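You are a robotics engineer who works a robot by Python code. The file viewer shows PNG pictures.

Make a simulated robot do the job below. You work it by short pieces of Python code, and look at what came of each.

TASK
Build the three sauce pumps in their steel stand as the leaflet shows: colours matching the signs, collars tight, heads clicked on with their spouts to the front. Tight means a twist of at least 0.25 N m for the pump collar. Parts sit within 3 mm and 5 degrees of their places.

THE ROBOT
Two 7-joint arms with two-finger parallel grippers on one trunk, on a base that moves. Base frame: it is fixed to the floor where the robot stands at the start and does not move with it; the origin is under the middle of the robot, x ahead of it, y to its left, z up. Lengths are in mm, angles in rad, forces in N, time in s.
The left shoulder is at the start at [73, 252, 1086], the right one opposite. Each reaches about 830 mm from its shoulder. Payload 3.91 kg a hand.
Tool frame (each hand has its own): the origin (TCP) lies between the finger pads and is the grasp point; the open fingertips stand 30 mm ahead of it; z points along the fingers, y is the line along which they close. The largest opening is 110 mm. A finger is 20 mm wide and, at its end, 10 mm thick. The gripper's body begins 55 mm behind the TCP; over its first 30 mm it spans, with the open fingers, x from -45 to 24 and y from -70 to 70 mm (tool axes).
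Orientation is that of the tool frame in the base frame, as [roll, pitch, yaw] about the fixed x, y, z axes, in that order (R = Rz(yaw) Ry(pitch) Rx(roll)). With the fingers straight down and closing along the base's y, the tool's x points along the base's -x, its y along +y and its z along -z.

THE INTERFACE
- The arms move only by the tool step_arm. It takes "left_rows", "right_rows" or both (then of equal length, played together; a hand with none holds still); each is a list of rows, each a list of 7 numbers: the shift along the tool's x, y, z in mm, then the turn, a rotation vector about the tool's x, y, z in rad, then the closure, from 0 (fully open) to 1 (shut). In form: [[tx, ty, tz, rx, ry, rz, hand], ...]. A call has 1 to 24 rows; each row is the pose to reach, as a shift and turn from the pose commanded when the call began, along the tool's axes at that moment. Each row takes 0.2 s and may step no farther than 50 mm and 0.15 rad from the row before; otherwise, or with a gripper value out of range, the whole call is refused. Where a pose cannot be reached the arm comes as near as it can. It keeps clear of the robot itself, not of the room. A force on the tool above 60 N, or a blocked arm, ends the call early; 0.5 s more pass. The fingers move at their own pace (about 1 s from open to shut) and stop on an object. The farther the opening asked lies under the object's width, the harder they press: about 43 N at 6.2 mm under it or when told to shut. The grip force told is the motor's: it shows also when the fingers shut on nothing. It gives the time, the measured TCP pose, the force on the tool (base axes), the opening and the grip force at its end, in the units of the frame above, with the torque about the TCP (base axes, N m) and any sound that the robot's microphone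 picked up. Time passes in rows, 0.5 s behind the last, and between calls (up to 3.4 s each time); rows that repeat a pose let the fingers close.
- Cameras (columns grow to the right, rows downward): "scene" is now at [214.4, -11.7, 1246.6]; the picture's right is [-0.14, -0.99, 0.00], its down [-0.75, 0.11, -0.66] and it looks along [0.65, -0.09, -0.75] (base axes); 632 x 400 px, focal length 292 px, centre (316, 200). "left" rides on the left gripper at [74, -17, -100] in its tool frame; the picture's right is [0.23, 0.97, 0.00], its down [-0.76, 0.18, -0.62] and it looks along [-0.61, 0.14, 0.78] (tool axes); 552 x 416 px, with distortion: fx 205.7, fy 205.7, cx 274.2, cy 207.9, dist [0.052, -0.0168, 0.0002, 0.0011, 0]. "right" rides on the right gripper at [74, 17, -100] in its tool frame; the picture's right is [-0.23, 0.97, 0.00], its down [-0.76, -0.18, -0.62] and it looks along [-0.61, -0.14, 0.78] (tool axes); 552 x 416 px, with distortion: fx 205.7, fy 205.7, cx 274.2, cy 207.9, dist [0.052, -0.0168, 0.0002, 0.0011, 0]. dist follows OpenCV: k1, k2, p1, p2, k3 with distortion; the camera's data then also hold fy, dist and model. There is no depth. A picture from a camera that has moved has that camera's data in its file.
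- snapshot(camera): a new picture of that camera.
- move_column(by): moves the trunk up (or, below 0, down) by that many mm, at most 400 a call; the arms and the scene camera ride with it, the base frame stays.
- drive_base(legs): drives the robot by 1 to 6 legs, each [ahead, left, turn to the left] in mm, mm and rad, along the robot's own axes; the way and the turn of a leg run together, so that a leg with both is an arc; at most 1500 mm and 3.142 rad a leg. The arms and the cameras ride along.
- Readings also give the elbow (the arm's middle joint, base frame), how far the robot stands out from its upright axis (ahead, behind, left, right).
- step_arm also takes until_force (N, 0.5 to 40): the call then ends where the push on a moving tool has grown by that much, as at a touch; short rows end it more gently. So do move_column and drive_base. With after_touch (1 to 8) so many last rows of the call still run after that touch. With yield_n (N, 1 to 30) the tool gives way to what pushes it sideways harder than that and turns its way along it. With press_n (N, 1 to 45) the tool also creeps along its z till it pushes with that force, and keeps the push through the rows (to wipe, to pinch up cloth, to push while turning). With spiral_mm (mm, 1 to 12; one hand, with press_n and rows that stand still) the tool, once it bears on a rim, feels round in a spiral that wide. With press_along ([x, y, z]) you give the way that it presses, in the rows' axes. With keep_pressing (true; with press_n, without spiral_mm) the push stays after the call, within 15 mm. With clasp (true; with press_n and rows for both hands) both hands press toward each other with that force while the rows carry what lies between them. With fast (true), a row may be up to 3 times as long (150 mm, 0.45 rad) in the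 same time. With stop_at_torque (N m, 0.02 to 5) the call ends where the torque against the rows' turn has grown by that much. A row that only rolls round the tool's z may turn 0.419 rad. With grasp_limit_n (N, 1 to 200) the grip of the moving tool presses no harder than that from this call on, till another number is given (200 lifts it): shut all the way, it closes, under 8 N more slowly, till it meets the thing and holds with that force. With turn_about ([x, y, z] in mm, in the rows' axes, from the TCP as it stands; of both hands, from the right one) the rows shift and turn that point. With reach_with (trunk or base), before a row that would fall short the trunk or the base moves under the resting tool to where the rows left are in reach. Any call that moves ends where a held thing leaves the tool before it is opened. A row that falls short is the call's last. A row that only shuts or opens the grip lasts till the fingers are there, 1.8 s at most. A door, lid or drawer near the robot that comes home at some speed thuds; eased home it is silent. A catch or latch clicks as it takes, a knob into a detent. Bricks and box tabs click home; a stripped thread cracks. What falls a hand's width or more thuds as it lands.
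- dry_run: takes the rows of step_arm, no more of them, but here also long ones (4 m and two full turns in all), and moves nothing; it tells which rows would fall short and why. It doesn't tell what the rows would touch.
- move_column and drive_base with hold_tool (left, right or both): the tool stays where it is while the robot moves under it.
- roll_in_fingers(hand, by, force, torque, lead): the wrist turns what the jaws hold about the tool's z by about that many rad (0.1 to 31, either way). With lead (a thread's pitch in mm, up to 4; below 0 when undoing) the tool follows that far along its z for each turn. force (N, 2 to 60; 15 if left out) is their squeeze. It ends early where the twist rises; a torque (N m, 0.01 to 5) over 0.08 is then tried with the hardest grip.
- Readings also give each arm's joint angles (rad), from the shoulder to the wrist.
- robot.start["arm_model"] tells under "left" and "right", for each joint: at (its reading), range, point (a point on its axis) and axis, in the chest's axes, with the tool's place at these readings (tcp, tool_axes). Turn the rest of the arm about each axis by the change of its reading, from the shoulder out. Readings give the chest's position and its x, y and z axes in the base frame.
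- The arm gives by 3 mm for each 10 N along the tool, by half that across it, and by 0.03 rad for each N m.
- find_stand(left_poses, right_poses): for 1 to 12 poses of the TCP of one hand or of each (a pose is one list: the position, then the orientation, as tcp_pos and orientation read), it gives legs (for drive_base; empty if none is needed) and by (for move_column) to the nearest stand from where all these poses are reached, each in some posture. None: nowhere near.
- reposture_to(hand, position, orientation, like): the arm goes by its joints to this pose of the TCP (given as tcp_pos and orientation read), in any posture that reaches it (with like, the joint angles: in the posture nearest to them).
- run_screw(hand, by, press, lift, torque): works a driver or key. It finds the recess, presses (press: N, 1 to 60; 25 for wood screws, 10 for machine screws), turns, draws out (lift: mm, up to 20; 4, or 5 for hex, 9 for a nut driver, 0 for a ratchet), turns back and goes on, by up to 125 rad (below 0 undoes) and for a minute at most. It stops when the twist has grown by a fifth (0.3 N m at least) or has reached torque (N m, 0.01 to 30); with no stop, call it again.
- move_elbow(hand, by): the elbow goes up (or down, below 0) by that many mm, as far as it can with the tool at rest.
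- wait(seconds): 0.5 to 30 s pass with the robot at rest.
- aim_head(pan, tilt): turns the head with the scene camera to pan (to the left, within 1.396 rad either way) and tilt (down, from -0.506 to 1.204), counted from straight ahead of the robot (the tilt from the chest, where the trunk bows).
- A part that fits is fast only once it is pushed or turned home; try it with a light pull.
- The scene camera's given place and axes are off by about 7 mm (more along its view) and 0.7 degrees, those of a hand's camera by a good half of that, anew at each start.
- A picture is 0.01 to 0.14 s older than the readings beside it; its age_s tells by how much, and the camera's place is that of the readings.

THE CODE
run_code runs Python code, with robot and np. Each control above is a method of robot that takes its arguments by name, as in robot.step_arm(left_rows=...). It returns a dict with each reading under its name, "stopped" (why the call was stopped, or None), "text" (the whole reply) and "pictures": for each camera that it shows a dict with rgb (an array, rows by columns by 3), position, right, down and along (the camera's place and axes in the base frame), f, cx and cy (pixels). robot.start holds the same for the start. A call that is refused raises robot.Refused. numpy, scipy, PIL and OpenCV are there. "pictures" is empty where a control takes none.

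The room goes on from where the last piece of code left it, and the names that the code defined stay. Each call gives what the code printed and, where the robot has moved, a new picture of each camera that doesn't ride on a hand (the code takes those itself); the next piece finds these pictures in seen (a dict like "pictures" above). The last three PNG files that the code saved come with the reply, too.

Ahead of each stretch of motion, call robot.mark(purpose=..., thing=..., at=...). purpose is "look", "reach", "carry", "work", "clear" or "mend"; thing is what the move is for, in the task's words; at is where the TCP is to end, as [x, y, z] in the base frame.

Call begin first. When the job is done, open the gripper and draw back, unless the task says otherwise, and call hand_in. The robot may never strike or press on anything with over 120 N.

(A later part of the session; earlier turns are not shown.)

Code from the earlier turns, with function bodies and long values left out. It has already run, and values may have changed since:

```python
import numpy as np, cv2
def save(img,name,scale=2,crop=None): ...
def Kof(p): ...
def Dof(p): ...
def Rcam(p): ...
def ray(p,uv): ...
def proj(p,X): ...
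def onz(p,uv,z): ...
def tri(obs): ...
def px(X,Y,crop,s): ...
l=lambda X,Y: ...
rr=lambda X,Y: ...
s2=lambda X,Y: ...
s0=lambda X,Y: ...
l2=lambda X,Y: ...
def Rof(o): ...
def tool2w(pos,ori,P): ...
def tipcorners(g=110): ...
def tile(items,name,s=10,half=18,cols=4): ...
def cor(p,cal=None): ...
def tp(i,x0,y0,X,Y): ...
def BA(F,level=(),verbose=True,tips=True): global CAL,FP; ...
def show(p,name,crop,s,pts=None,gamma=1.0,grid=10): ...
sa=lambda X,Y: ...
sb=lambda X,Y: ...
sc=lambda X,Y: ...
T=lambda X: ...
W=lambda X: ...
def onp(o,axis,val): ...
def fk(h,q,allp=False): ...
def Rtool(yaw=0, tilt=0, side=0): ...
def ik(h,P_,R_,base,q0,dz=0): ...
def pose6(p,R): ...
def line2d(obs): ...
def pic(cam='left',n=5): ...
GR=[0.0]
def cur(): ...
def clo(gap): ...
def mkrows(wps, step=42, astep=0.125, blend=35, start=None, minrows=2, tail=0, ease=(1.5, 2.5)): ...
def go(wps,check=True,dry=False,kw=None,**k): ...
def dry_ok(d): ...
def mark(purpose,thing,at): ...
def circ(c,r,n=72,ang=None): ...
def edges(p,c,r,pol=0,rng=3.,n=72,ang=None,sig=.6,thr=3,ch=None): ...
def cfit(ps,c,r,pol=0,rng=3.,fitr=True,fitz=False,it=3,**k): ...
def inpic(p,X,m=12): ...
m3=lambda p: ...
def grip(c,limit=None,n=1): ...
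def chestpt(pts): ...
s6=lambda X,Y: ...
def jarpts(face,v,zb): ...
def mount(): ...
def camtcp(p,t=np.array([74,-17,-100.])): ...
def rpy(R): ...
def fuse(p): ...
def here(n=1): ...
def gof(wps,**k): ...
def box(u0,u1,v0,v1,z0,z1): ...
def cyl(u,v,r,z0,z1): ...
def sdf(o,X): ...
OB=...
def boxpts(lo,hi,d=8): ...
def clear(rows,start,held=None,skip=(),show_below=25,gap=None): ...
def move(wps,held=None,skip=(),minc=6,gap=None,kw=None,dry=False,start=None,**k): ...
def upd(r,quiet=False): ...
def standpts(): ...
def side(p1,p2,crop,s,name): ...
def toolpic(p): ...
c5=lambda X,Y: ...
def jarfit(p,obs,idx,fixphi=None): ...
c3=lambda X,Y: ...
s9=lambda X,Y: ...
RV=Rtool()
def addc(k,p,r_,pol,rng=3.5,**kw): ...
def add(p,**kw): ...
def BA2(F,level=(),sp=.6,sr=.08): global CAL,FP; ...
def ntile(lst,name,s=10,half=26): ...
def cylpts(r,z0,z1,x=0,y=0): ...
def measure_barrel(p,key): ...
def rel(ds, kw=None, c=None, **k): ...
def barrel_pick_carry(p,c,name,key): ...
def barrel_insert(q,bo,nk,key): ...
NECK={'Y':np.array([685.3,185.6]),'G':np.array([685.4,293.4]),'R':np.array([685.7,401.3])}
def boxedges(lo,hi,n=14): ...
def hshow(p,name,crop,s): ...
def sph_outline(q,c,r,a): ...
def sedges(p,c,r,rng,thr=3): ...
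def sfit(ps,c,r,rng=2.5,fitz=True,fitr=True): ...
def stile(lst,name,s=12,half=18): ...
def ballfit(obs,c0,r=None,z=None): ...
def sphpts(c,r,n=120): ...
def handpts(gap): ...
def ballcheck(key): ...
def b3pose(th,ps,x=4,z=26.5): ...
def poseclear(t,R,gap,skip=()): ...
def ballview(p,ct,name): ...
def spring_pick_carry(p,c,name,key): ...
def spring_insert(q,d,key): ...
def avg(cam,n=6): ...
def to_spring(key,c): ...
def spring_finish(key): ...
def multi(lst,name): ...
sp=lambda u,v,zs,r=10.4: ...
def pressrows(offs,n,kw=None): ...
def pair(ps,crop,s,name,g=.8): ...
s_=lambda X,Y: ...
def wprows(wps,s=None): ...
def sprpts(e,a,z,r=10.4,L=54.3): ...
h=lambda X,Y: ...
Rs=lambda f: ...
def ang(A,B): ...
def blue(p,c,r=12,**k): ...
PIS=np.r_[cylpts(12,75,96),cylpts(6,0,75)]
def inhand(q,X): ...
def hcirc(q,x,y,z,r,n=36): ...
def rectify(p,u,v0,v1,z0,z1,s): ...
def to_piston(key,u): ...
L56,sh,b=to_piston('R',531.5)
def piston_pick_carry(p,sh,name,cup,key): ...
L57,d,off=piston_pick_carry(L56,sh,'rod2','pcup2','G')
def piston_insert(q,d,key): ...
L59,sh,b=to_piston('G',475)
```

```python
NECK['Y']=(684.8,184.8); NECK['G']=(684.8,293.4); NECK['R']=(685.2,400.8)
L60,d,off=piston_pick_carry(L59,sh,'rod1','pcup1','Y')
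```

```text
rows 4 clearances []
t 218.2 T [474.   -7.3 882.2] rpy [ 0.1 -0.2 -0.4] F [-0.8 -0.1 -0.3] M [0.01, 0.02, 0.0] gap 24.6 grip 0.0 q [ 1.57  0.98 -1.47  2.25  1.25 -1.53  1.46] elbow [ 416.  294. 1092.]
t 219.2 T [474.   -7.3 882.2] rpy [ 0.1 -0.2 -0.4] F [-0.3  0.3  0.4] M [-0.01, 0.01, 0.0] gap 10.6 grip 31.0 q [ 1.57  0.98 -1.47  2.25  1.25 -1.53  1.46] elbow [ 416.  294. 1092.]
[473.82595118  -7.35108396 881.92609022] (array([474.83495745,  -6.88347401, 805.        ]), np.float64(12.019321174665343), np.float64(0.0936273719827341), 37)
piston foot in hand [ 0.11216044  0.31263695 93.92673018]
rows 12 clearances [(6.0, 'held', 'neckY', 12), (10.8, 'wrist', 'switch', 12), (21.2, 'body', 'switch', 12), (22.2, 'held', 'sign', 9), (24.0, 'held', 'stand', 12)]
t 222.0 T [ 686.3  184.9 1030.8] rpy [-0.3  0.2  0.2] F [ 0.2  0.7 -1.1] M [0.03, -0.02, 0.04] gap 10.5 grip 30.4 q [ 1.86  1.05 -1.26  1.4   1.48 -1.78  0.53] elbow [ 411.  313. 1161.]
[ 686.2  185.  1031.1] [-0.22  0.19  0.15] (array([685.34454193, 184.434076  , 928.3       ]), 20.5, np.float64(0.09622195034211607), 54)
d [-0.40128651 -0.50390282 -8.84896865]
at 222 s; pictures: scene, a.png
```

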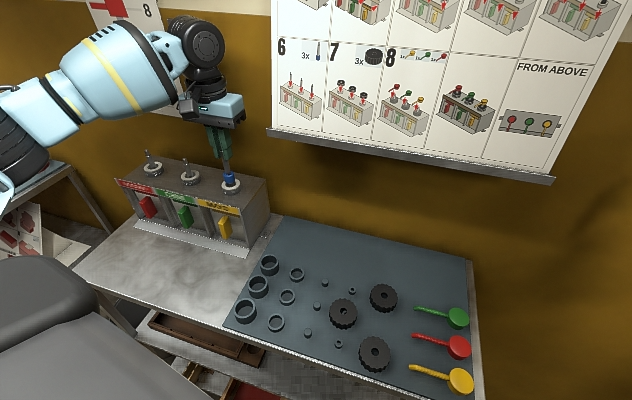

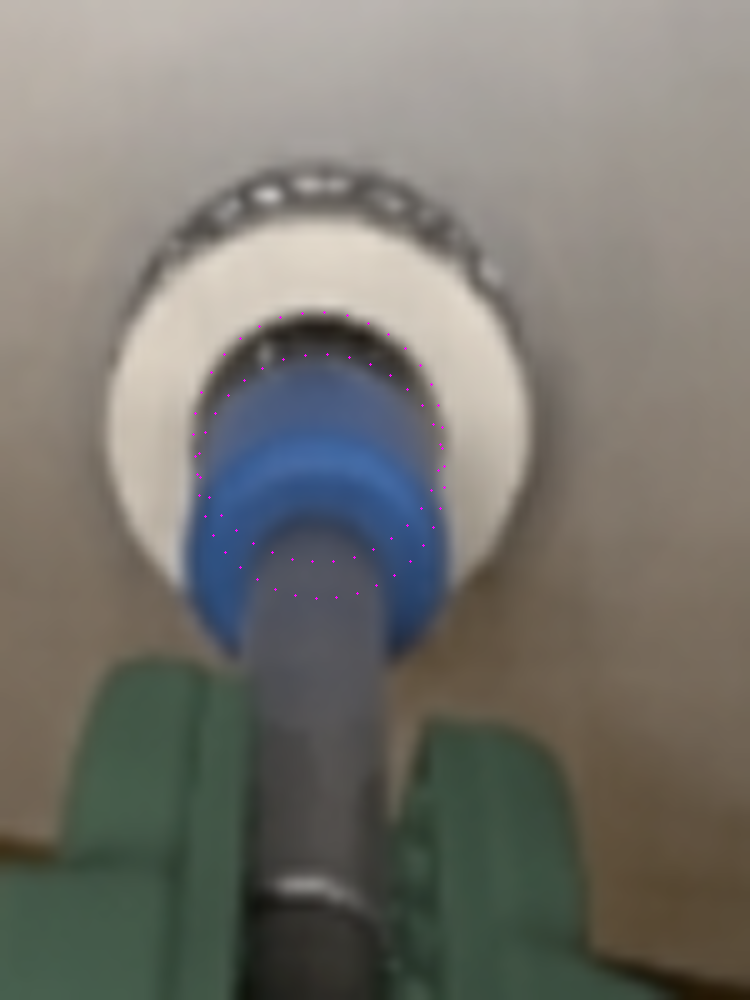

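```python
L61=piston_insert(L60,d+[0,0,0],'Y'); OB['rodY']=cyl(685,184.7,6.5,900,975)
```

```text
t 225.3 T [686.6 185.6 973.7] rpy [-0.3  0.3  0.2] F [0.2 0.6 0.4] M [0.0, 0.0, 0.0] gap 10.5 grip 31.2 q [ 1.75  1.06 -1.27  1.41  1.45 -1.66  0.53] elbow [ 407.  315. 1144.]
   > stopped in row 14 (left hand): the force on the tool changed by as much as was asked; the commanded pose now lies on the row's line, as far along as the tool got
[686.01723422 185.1436747  974.26943857]
t 225.9 T [686.5 185.5 973.7] rpy [-0.3  0.2  0.2] F [-0.2  0.1 -0.4] M [0.0, 0.01, -0.02] gap 29.4 grip 0.0 q [ 1.75  1.06 -1.27  1.41  1.45 -1.66  0.53] elbow [ 407.  315. 1144.]
[685.90230452 185.10209956 974.24581686] (array([685.45781252, 185.27937635, 928.3       ]), 20.5, np.float64(0.17153387105029486), 41)
at 226 s; pictures: scene, b.png
```

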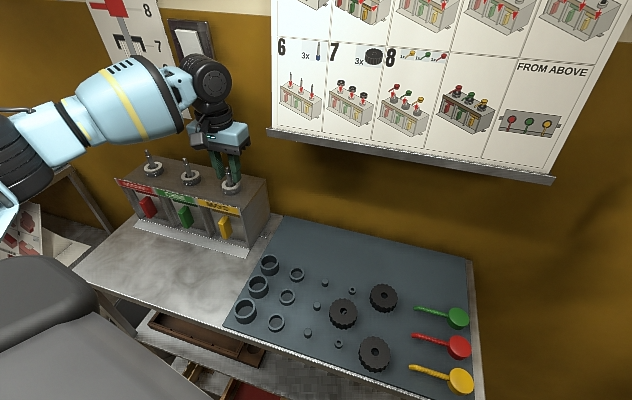

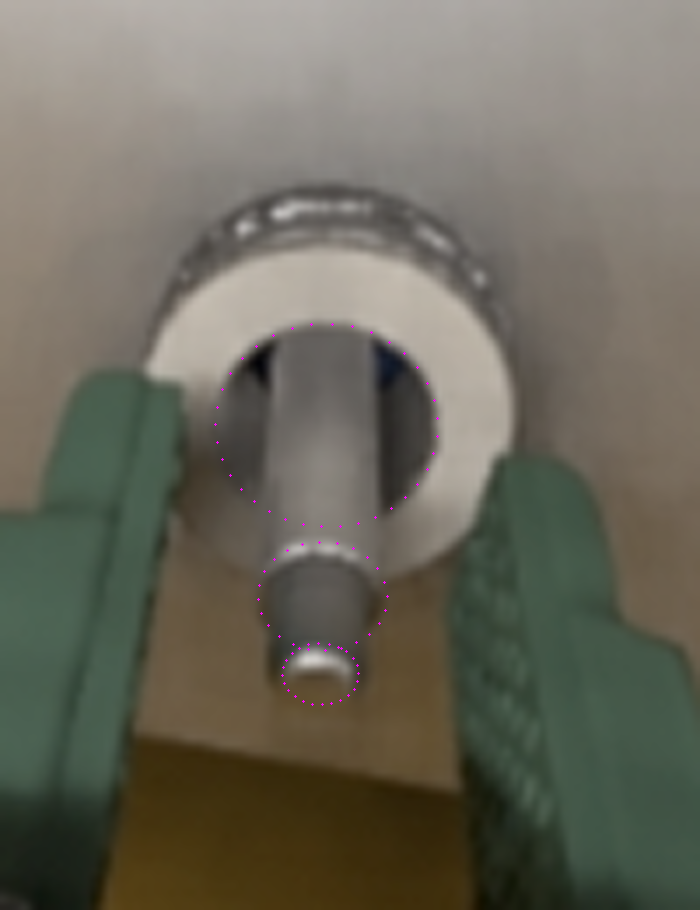

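```python
R45=Rtool(45)
mark('reach','collar',[589,-197,822])
w=[([648,181,983],RV,None,20),([584,135,972],Rtool(5),clo(40),40),([584,-130,915],Rtool(38),clo(70),45),([588.5,-197,860],R45,clo(70))]
print(poseclear([589,-197,822],R45,70,skip=('collar3',)))
move(w,step=48,minc=3)
L62=p=fuse(pic()); print(T(p['tcp']).round(1),rpy(p['R']))
h=cfit(p,[589,-197,808.5],6.6,1,rng=3); print(h)
show(p,'a.png',(215,85,335,205),8,gamma=.7,pts=np.r_[circ(h[0],h[1],24),circ(h[0],27.4,72)])
show(p,'b.png',(215,85,335,205),8,gamma=.6)
```

```text
[(4.0, 'finger', 'mat'), (10.0, 'finger', 'table'), (12.2, 'finger', 'collar2'), (22.6, 'finger', 'spout3'), (42.0, 'wrist', 'ledge')]
rows 12 clearances [(8.7, 'finger', 'rodY', 1), (12.8, 'wrist', 'switch', 1), (13.6, 'wrist', 'ledge', 10), (16.0, 'finger', 'neckY', 1), (18.1, 'finger', 'sign', 3), (22.1, 'wrist', 'leaflet', 8), (22.6, 'finger', 'collar3', 12)]
t 229.3 T [ 586.9 -196.1  859.1] rpy [-0.  -0.3 45. ] F [-0.2  0.8 -0.2] M [-0.03, -0.02, -0.02] gap 70.1 grip 0.1 q [ 1.58  0.32 -1.4   1.48  1.2  -1.58  2.1 ] elbow [ 485.   92. 1057.]
[ 587.5 -196.3  858.7] [-0.   -0.3  44.97]
(array([ 588.8095694 , -197.03884638,  808.5       ]), np.float64(6.717445697886191), np.float64(0.0821099525118474), 72)
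at 229 s; pictures: scene, a.png, b.png
```

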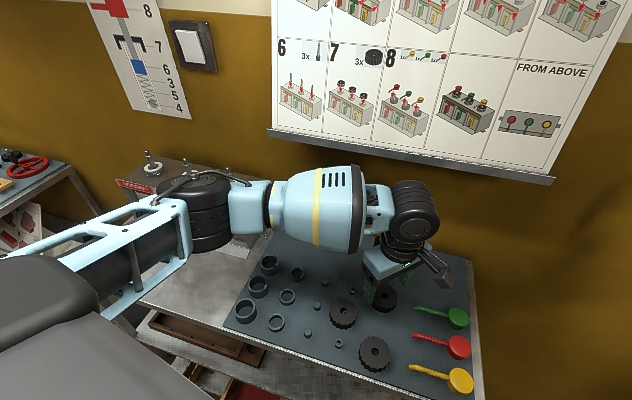

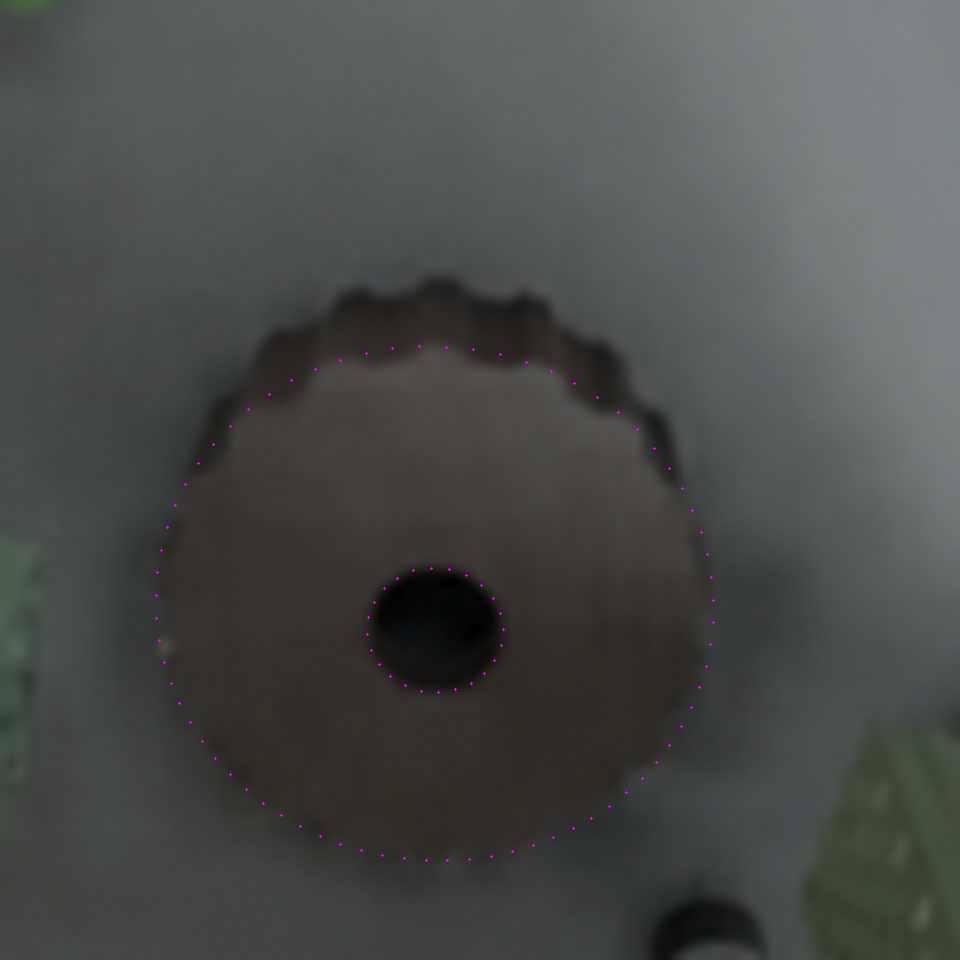

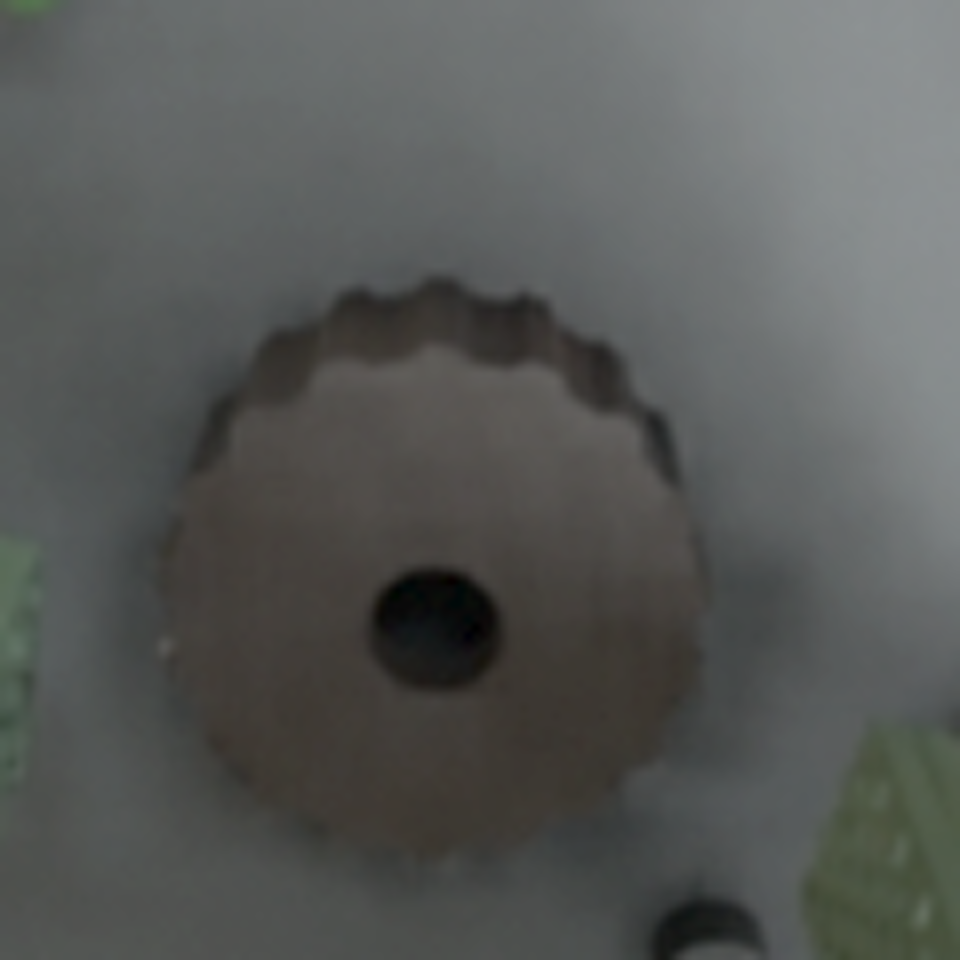

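```python
move([([h[0][0],h[0][1],822.5],R45,clo(64))],start=(p['tcp'],p['R']),skip=('collar3','mat'),step=25,minc=3)
L63=q=fuse(pic()); t=T(q['tcp']); print(t.round(2),rpy(q['R']))
def hole_in_hand(q,z):
    t=T(q['tcp']); h=cfit(q,[t[0],t[1],z],6.7,1,rng=3); return q['R'].T@(W(h[0])-q['tcp']),h
for z in (807.5,808.5,809.5): print(hole_in_hand(q,z))
o,h2=hole_in_hand(q,808.5)
show(q,'a.png',(205,110,345,240),7,gamma=.6,pts=np.r_[circ(h2[0],h2[1],24),circ(h2[0],27.4,72)])
```

```text
rows 4 clearances [(10.5, 'finger', 'table', 4), (15.1, 'finger', 'collar2', 4), (22.1, 'wrist', 'ledge', 1), (22.3, 'finger', 'spout3', 3)]
t 230.6 T [ 587.1 -197.7  823.3] rpy [ 0.4  0.1 45. ] F [-0.   0.6  0. ] M [0.01, 0.03, 0.0] gap 64.2 grip 0.1 q [ 1.54  0.3  -1.44  1.41  1.17 -1.52  2.08] elbow [ 475.   89. 1038.]
[ 587.6  -197.53  822.56] [ 0.35 -0.02 44.94]
(array([-1.12756482,  0.07863776, 15.06127463]), (array([ 588.28149874, -196.60791957,  807.5       ]), np.float64(6.901631985739894), np.float64(0.0624094565925925), 72))
(array([-0.47454091, -0.04885795, 14.06026054]), (array([ 587.91339204, -197.16399696,  808.5       ]), np.float64(6.841217165448078), np.float64(0.062464528784409806), 72))
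(array([ 0.17848625, -0.17634771, 13.05924649]), (array([ 587.54527884, -197.72007242,  809.5       ]), np.float64(6.780810840596467), np.float64(0.06245546391893528), 72))
at 231 s; pictures: scene, a.png
```

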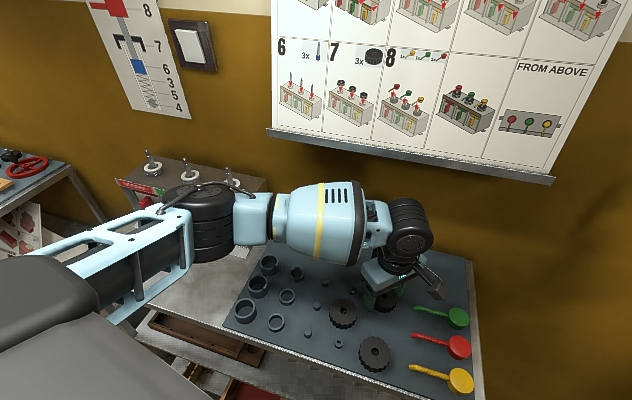

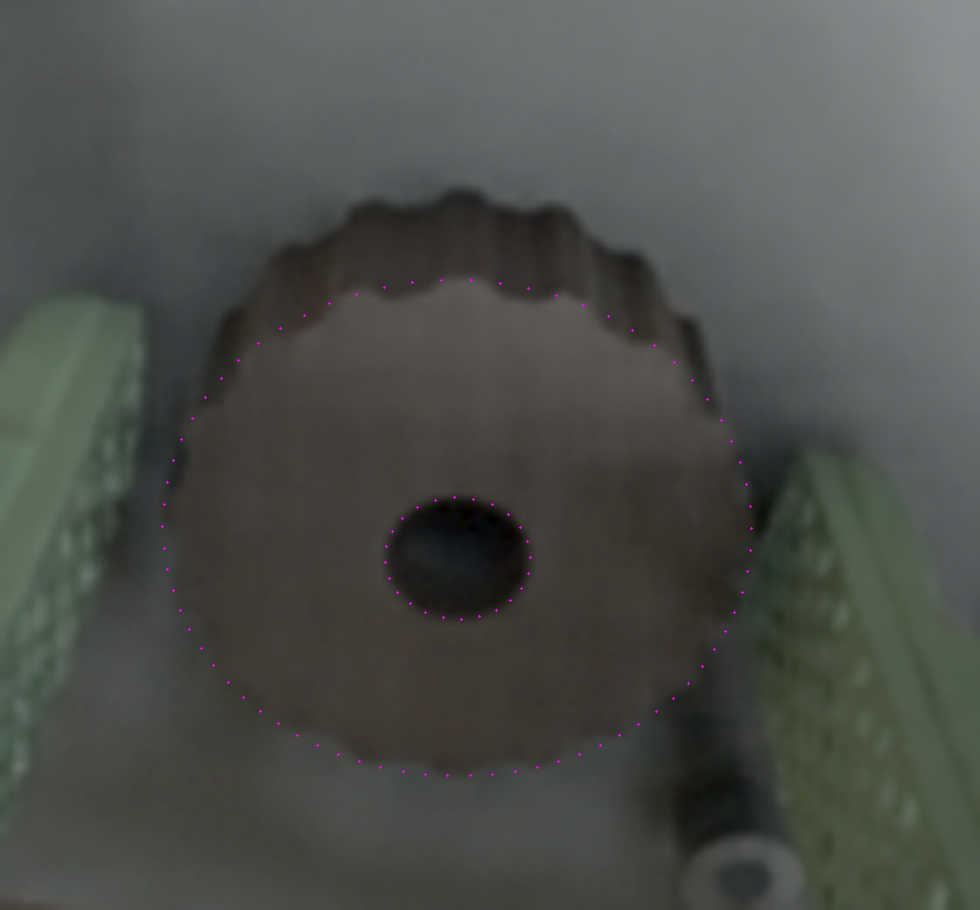

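```python
grip(1.0,limit=25); OB.pop('collar3')
q=fuse(pic()); t=T(q['tcp']); print(hole_in_hand(q,809))
COL=cylpts(27.5,13,35)
R100=Rtool(100); n=NECK['R']
for key in 'RGY':
    for y in (110,100,60,0,-60,-100,-120): print(key,y,poseclear([*NECK[key],949],Rtool(y),64,skip=('rod'+key,'neck'+key))[:3])
w=[([t[0],t[1],865],R45,None,25),([582,-90,960],Rtool(52),None,45),([584,140,1015],Rtool(72),None,45),([655,360,1027],Rtool(96),None,30),([*n,1016],R100)]
rows=move(w,held=COL,gap=55,step=47,skip=('mat','table'),dry=True)
```

```text
t 231.6 T [ 587.1 -197.7  823.3] rpy [ 0.3  0.1 45. ] F [-0.1  0.2  0. ] M [0.01, -0.01, -0.04] gap 52.3 grip 24.3 q [ 1.54  0.3  -1.43  1.41  1.17 -1.52  2.08] elbow [ 475.   89. 1038.]
(array([-0.11400782,  0.0438401 , 13.55973733]), (array([ 587.62223342, -197.32917103,  809.        ]), np.float64(6.81059414417889), np.float64(0.06699361498246363), 72))
R 110 [(8.0, 'finger', 'stand'), (13.4, 'finger', 'sign'), (15.9, 'cam', 'wall')]
R 100 [(8.0, 'finger', 'stand'), (13.1, 'finger', 'sign'), (23.5, 'body', 'wall')]
R 60 [(8.0, 'finger', 'stand'), (15.0, 'finger', 'sign'), (22.3, 'body', 'wall')]
R 0 [(8.0, 'finger', 'stand'), (26.9, 'wrist', 'wall'), (37.2, 'finger', 'neckG')]
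R -60 [(8.0, 'finger', 'stand'), (15.0, 'finger', 'sign'), (22.3, 'body', 'wall')]
R -100 [(8.0, 'finger', 'stand'), (13.1, 'finger', 'sign'), (23.5, 'body', 'wall')]
R -120 [(8.0, 'finger', 'stand'), (15.0, 'finger', 'sign'), (22.3, 'body', 'wall')]
G 110 [(8.0, 'finger', 'stand'), (8.2, 'wrist', 'switch'), (13.0, 'finger', 'sign')]
G 100 [(7.7, 'wrist', 'switch'), (8.0, 'finger', 'stand'), (12.7, 'finger', 'sign')]
G 60 [(8.0, 'finger', 'stand'), (8.5, 'wrist', 'switch'), (14.6, 'finger', 'sign')]
G 0 [(7.8, 'wrist', 'switch'), (8.0, 'finger', 'stand'), (27.3, 'wrist', 'wall')]
G -60 [(8.0, 'finger', 'stand'), (8.8, 'wrist', 'switch'), (14.6, 'finger', 'sign')]
G -100 [(8.0, 'finger', 'stand'), (8.5, 'wrist', 'switch'), (12.7, 'finger', 'sign')]
G -120 [(7.8, 'wrist', 'switch'), (8.0, 'finger', 'stand'), (14.6, 'finger', 'sign')]
Y 110 [(8.0, 'finger', 'stand'), (10.9, 'wrist', 'switch'), (13.0, 'finger', 'sign')]
Y 100 [(8.0, 'finger', 'stand'), (11.0, 'wrist', 'switch'), (12.7, 'finger', 'sign')]
Y 60 [(8.0, 'finger', 'stand'), (9.6, 'wrist', 'switch'), (14.6, 'finger', 'sign')]
Y 0 [(8.0, 'finger', 'stand'), (10.9, 'wrist', 'switch'), (27.3, 'wrist', 'wall')]
Y -60 [(8.0, 'finger', 'stand'), (11.5, 'wrist', 'switch'), (14.6, 'finger', 'sign')]
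Y -100 [(8.0, 'finger', 'stand'), (11.4, 'wrist', 'switch'), (12.7, 'finger', 'sign')]
Y -120 [(8.0, 'finger', 'stand'), (11.4, 'wrist', 'switch'), (14.6, 'finger', 'sign')]
rows 17 clearances [(10.6, 'held', 'rodR', 16), (10.8, 'body', 'ledge', 8), (13.0, 'wrist', 'ledge', 3), (17.5, 'finger', 'rodR', 16), (19.3, 'body', 'leaflet', 8), (19.4, 'finger', 'rodG', 14), (19.6, 'cam', 'switch', 17)]
at 232 s; pictures: scene
```

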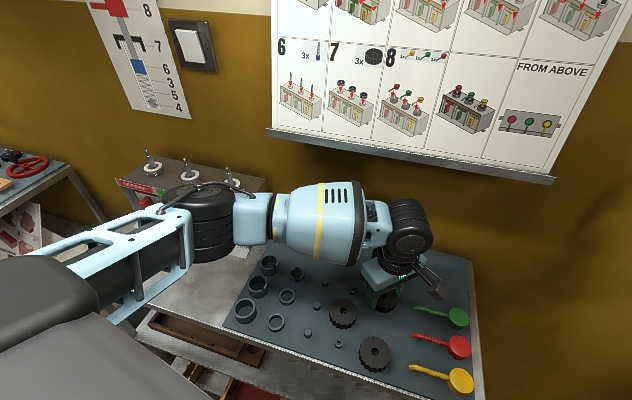

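```python
w=[([t[0],t[1],865],R45,None,25),([576,-90,960],Rtool(50),None,45),([578,140,1015],Rtool(70),None,45),([650,360,1027],Rtool(95),None,30),([*n,1016],R100)]
mark('carry','collar',[*n,1016])
move(w,held=COL,gap=55,step=47,skip=('mat','table'),minc=5)
L64=q=fuse(pic()); t=T(q['tcp']); print(t.round(2),rpy(q['R']))
print(hole_in_hand(q,t[2]-13.5))
def flange(q,key,half=55,z=928.3):
    t=T(q['position']); n=NECK[key]; a0=np.degrees(np.arctan2(t[1]-n[1],t[0]-n[0]))
    return cfit(q,[*n,z],20.5,-1,rng=3.5,fitr=False,ang=a0+np.r_[-half:half+1:2])
fl=flange(q,'R'); print(fl)
show(q,'a.png',(215,85,335,215),8,gamma=.8,pts=np.r_[circ(fl[0],20.5,48),circ(fl[0],12.3,36)])
S=avg('scene',3); S['cam']='scene'; show(S,'b.png',(115,100,195,190),10,gamma=.8)
```

```text
rows 17 clearances [(10.5, 'held', 'rodR', 16), (14.4, 'wrist', 'ledge', 3), (16.7, 'finger', 'rodR', 16), (16.8, 'body', 'ledge', 8), (19.8, 'cam', 'switch', 17), (20.2, 'finger', 'collar2', 1), (20.8, 'finger', 'rodG', 14)]
t 235.6 T [ 686.5  402.  1014.2] rpy [ -0.2   0.4 100.1] F [ 0.3 -0.4 -1. ] M [0.01, -0.03, -0.01] gap 52.3 grip 24.0 q [ 1.79  1.14 -1.09  0.84  1.31 -1.74  1.6 ] elbow [ 389.  331. 1158.]
[ 686.61  402.43 1014.39] [ -0.17   0.39 100.1 ]
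(array([ 0.18424099, -0.02254654, 13.50168392]), (array([ 686.71796345,  402.16431589, 1000.88909277]), np.float64(6.883775830583708), np.float64(0.04636093095114606), 40))
(array([686.21683215, 400.41785154, 928.3       ]), 20.5, np.float64(0.07063205368344076), 56)
at 236 s; pictures: scene, a.png, b.png
```

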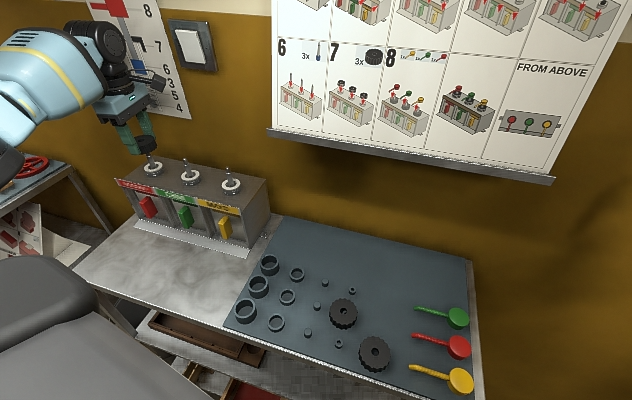

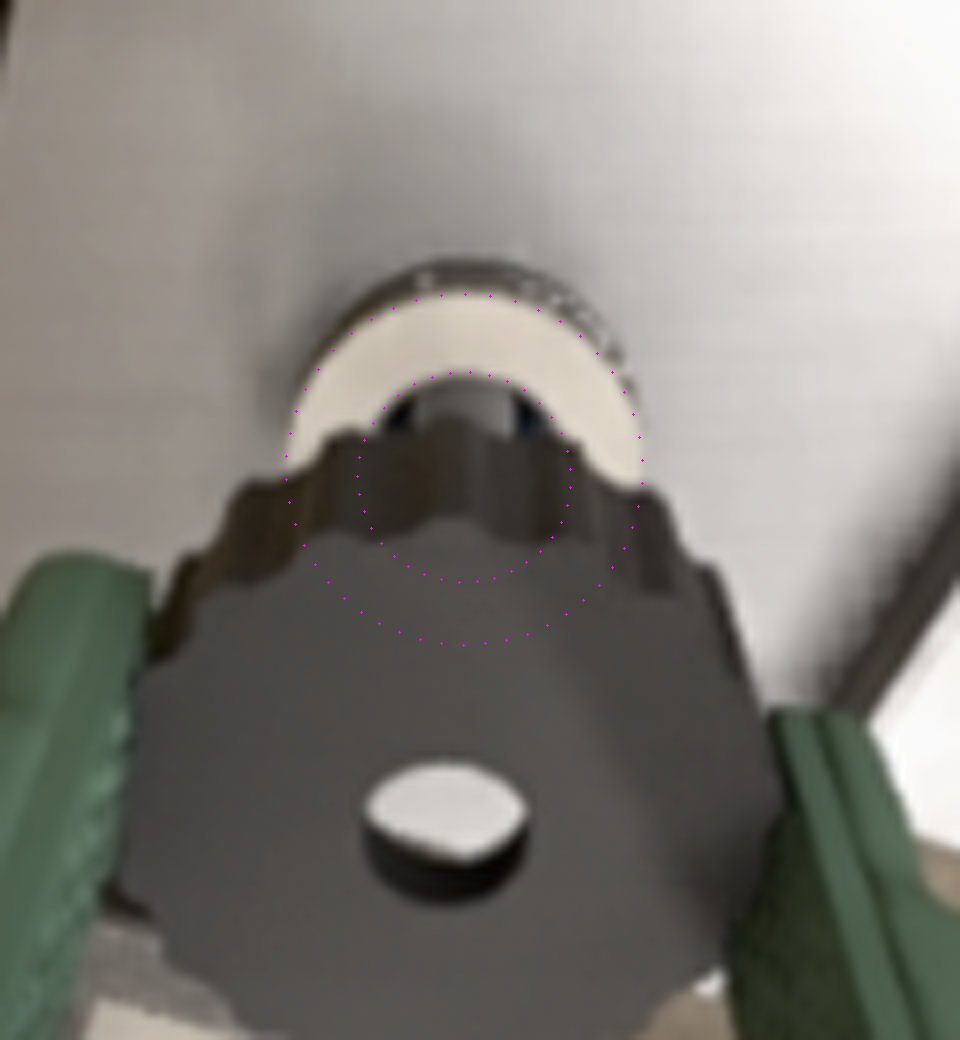

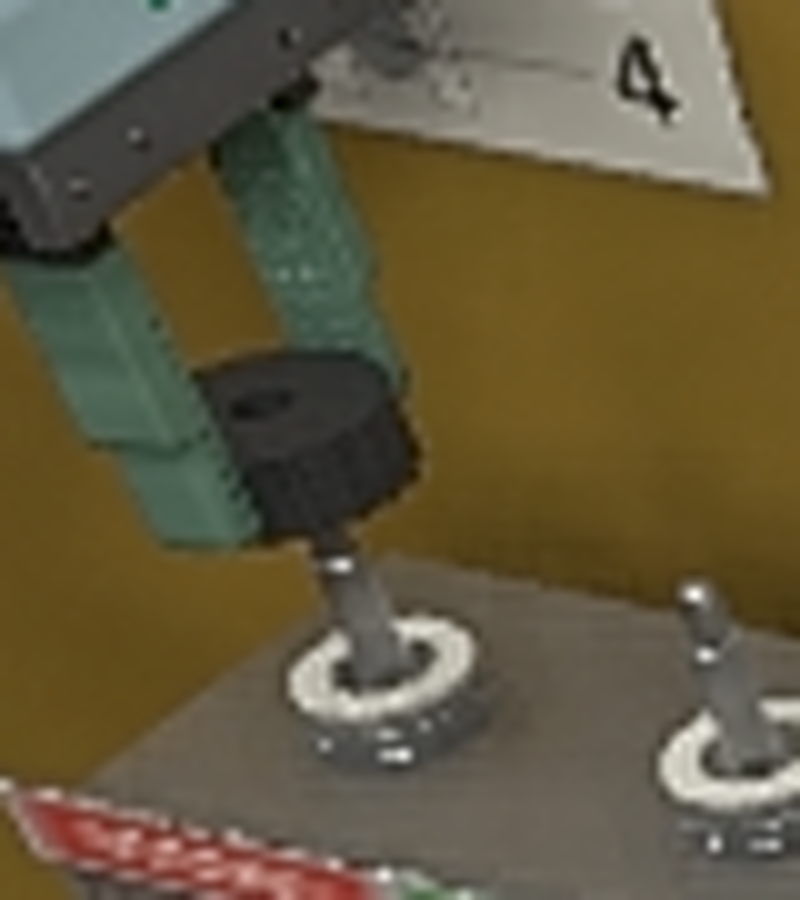

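```python
def collar_lower(q,fl,R,z0):
    t=T(q['tcp']); c=fl[0]
    mark('carry','collar',[c[0],c[1],956])
    rows=mkrows([([c[0],c[1],min(t[2]-6,1007)],R,None,3),([c[0],c[1],z0],R)],start=(q['tcp'],q['R']),step=5,ease=(1.5,1.5))
    r=upd(robot.step_arm(left_rows=rows,until_force=3))
    q=fuse(pic()); t=T(q['tcp']); print(t.round(2),rpy(q['R']))
    show(q,'a.png',(205,110,345,250),7,gamma=.7)
    return q
L65=collar_lower(L64,fl,R100,948)
S=avg('scene',3); S['cam']='scene'; show(S,'b.png',(115,110,195,200),10,gamma=.8)
```

```text
t 238.8 T [685.1 399.2 959.4] rpy [  0.   -0.1 100. ] F [ 0.7  0.4 -0.1] M [-0.01, 0.02, 0.04] gap 52.3 grip 24.5 q [ 1.65  1.14 -1.08  0.86  1.34 -1.63  1.62] elbow [ 385.  333. 1136.]
   > stopped in row 14 (left hand): the force on the tool changed by as much as was asked; the commanded pose now lies on the row's line, as far along as the tool got
[685.25 399.97 959.45] [  0.01  -0.1  100.08]
at 239 s; pictures: scene, a.png, b.png
```

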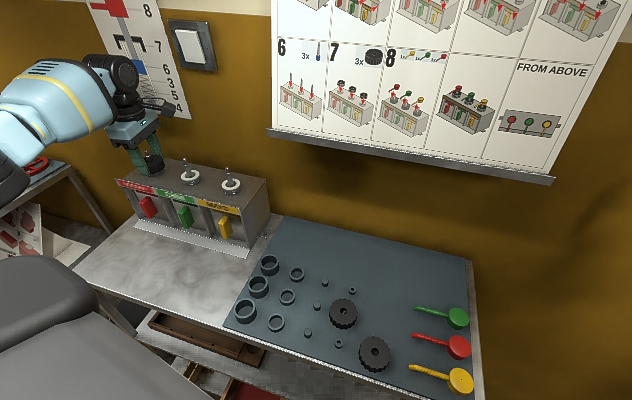

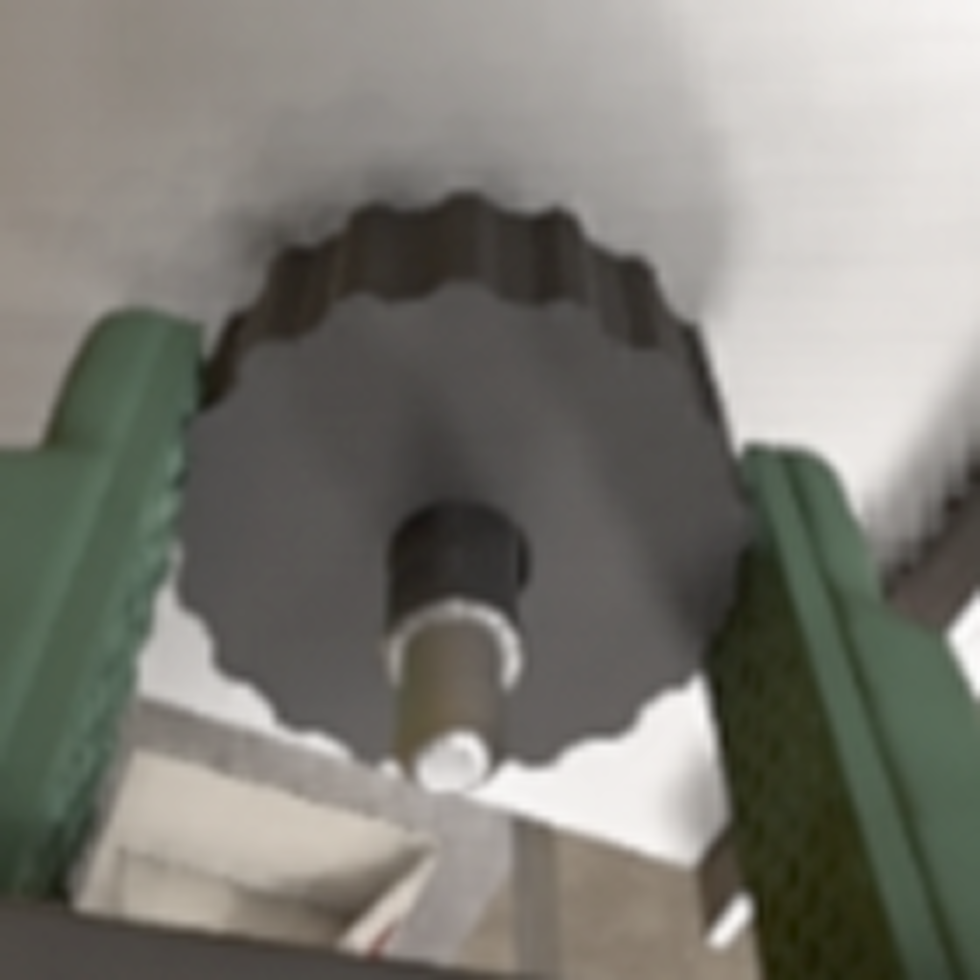

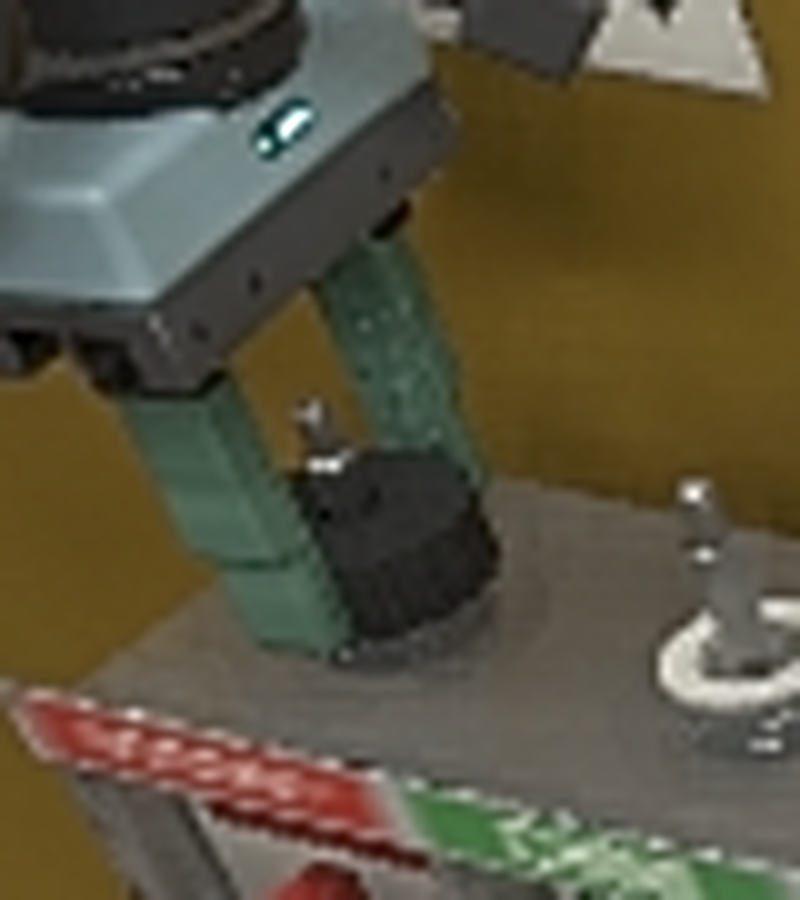

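```python
def rollrows(total,step=.36,c=None,ease=(1.5,1.5)):
    n=max(2,int(np.ceil(abs(total)/step+(ease[0]+ease[1])/2)))
    t=np.arange(n)+.5; v=np.minimum(1,np.minimum(t/ease[0],(n-t)/ease[1])); s=np.cumsum(v)/v.sum()*total
    return [[0,0,0,0,0,float(a),GR[0] if c is None else c] for a in s]
def state():
    q=fuse(pic()); print('TCP',T(q['tcp']).round(2),rpy(q['R'])); return q
mark('work','collar',[685.2,400.2,957])
rows=rollrows(np.radians(210)); print(len(rows),robot.dry_run(left_rows=rows)['text'])
r=upd(robot.step_arm(left_rows=rows,press_n=5,stop_at_torque=0.12))
L66=q=state()
show(q,'a.png',(205,110,345,250),7,gamma=.7)
S=avg('scene',3); S['cam']='scene'; show(S,'b.png',(115,110,195,200),10,gamma=.8)
```

```text
12 every row is in reach
t 241.9 T [685.3 401.7 957.1] rpy [   0.     0.  -109.8] F [1.1 4.1 3.5] M [-0.06, 0.11, 0.01] gap 52.3 grip 24.5 q [ 1.63  1.13 -1.04  0.85  1.32 -1.64 -2.05] elbow [ 385.  333. 1134.]
TCP [685.22 401.35 957.27] [   0.04   -0.01 -109.8 ]
at 242 s; pictures: scene, a.png, b.png
```

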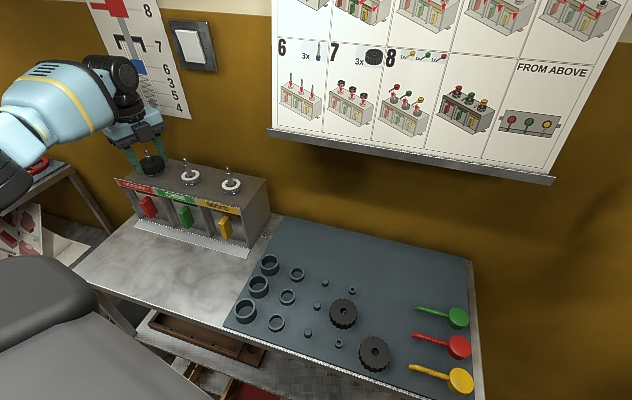

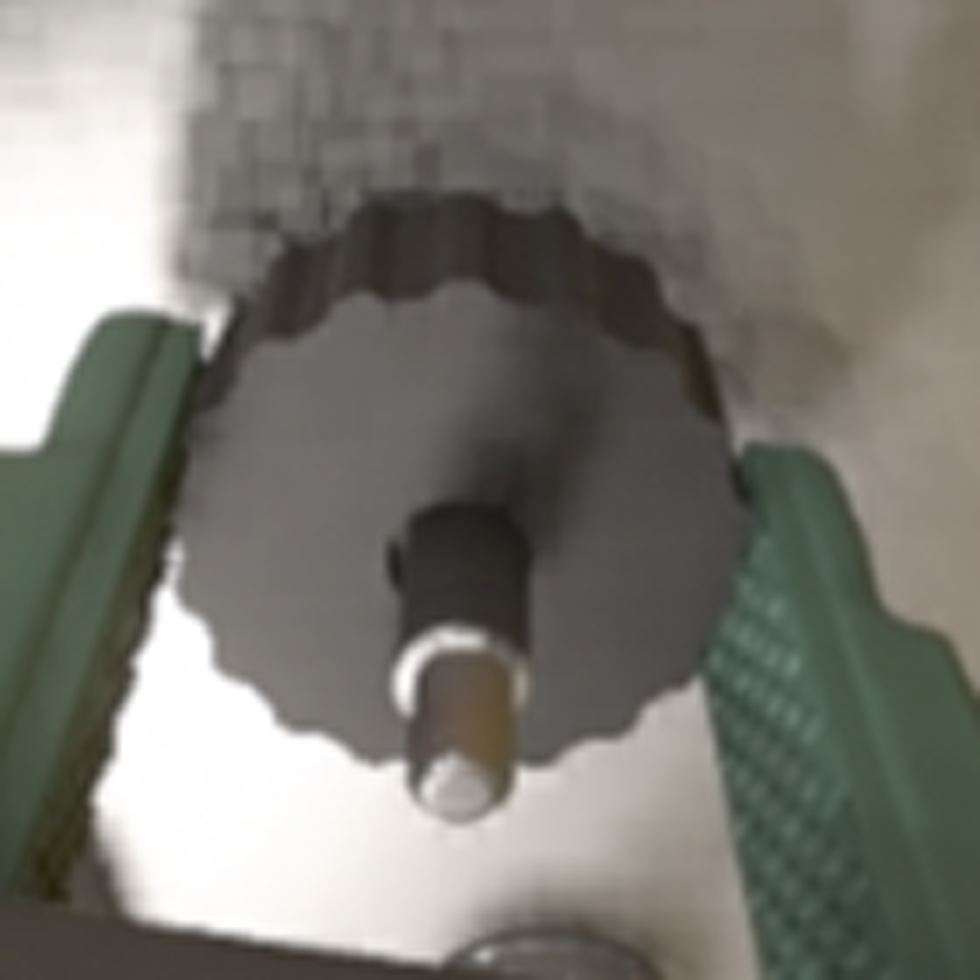

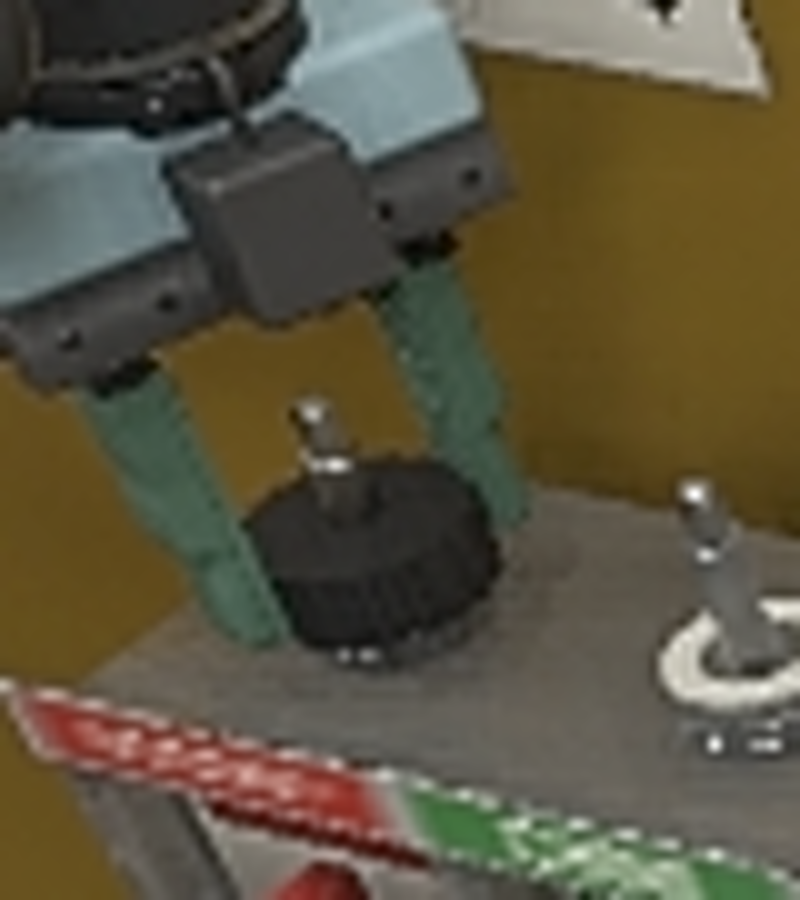

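```python
def yaw_now(): return rpy(here()[1])[2]
def back(to,shift=(0,0,0),limit=14):
    p,R=here(); y=rpy(R)[2]; s=list(map(float,R.T@W(shift))); o=clo(64)
    rr=rollrows(np.radians(y-to),step=.41,ease=(1.2,1.5))
    rows=[s+[0,0,0,o]]+[s+r[3:6]+[o] for r in rr]; rows.append(rows[-1][:6]+[1.0])
    r=robot.step_arm(left_rows=rows,grasp_limit_n=limit); GR[0]=1.0; return upd(r)
def stroke(to,step=.36,tq=.1,press=3):
    y=yaw_now(); rows=rollrows(np.radians(y-to),step=step)
    r=upd(robot.step_arm(left_rows=rows[:24],press_n=press,stop_at_torque=tq)); state(); return r
for y in (105,-130): print(poseclear([*NECK['R'],955],Rtool(y),64,skip=('rodR','neckR'))[:4])
mark('work','collar',[685.3,401,955])
back(105,(0.1,0.6,0))
r=stroke(-130)
q=fuse(pic()); show(q,'a.png',(205,110,345,250),6,gamma=.7)
```

```text
[(13.1, 'finger', 'sign'), (14.0, 'finger', 'stand'), (22.5, 'body', 'wall'), (23.1, 'cam', 'wall')]
[(14.0, 'finger', 'stand'), (17.8, 'finger', 'sign'), (24.4, 'cam', 'wall'), (24.5, 'body', 'wall')]
t 246.5 T [685.9 400.2 955.2] rpy [  0.4   0.2 104.7] F [-0.   0.5 -0.4] M [0.0, 0.01, -0.01] gap 53.3 grip 11.8 q [ 1.52  1.1  -0.81  0.85  1.18 -1.7   1.68] elbow [ 389.  327. 1118.]
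t 249.8 T [685.9 401.  953.4] rpy [  -0.3    0.  -130.1] F [-0.3  1.3  2.4] M [0.03, -0.06, 0.03] gap 52.6 grip 10.9 q [ 1.56  1.11 -0.9   0.85  1.24 -1.67 -2.42] elbow [ 388.  330. 1123.]
TCP [684.8  400.47 953.2 ] [  -0.22   -0.06 -130.15]
at 250 s; pictures: scene, a.png
```

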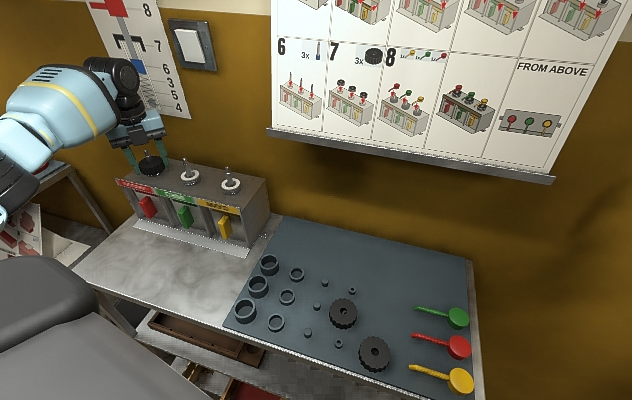

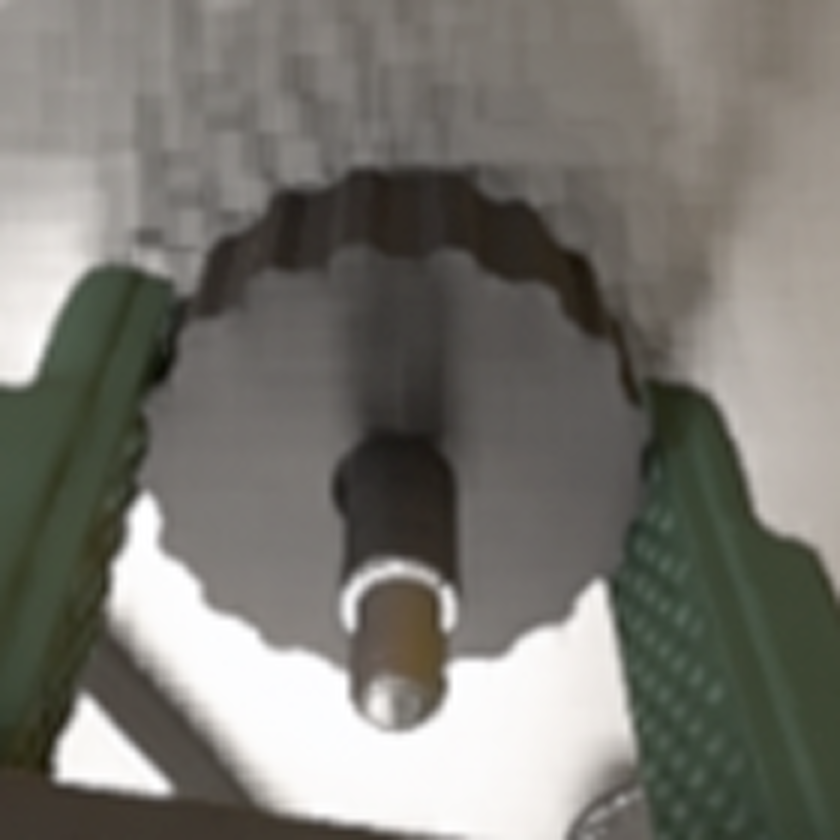

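```python
mark('work','collar',[685.3,401,951])
back(105,(0,0.15,0.9))
r=stroke(-130,step=.33)
q=fuse(pic()); show(q,'a.png',(205,110,345,250),6,gamma=.7)
```

```text
t 254.2 T [686.7 399.6 953.7] rpy [  0.3  -0.2 105.2] F [-0.2  0.1  0.5] M [0.0, 0.04, -0.01] gap 53.3 grip 12.0 q [ 1.44  1.05 -0.61  0.84  1.05 -1.75  1.66] elbow [ 392.  319. 1104.]
t 257.7 T [686.3 401.8 951.4] rpy [  -0.3    0.4 -130.2] F [-0.4  3.6  2.2] M [0.02, 0.03, 0.04] gap 53.1 grip 11.4 q [ 1.5   1.09 -0.8   0.85  1.18 -1.69 -2.42] elbow [ 386.  326. 1119.]
TCP [685.06 401.85 951.07] [  -0.2     0.32 -130.26]
at 258 s; pictures: scene, a.png
```

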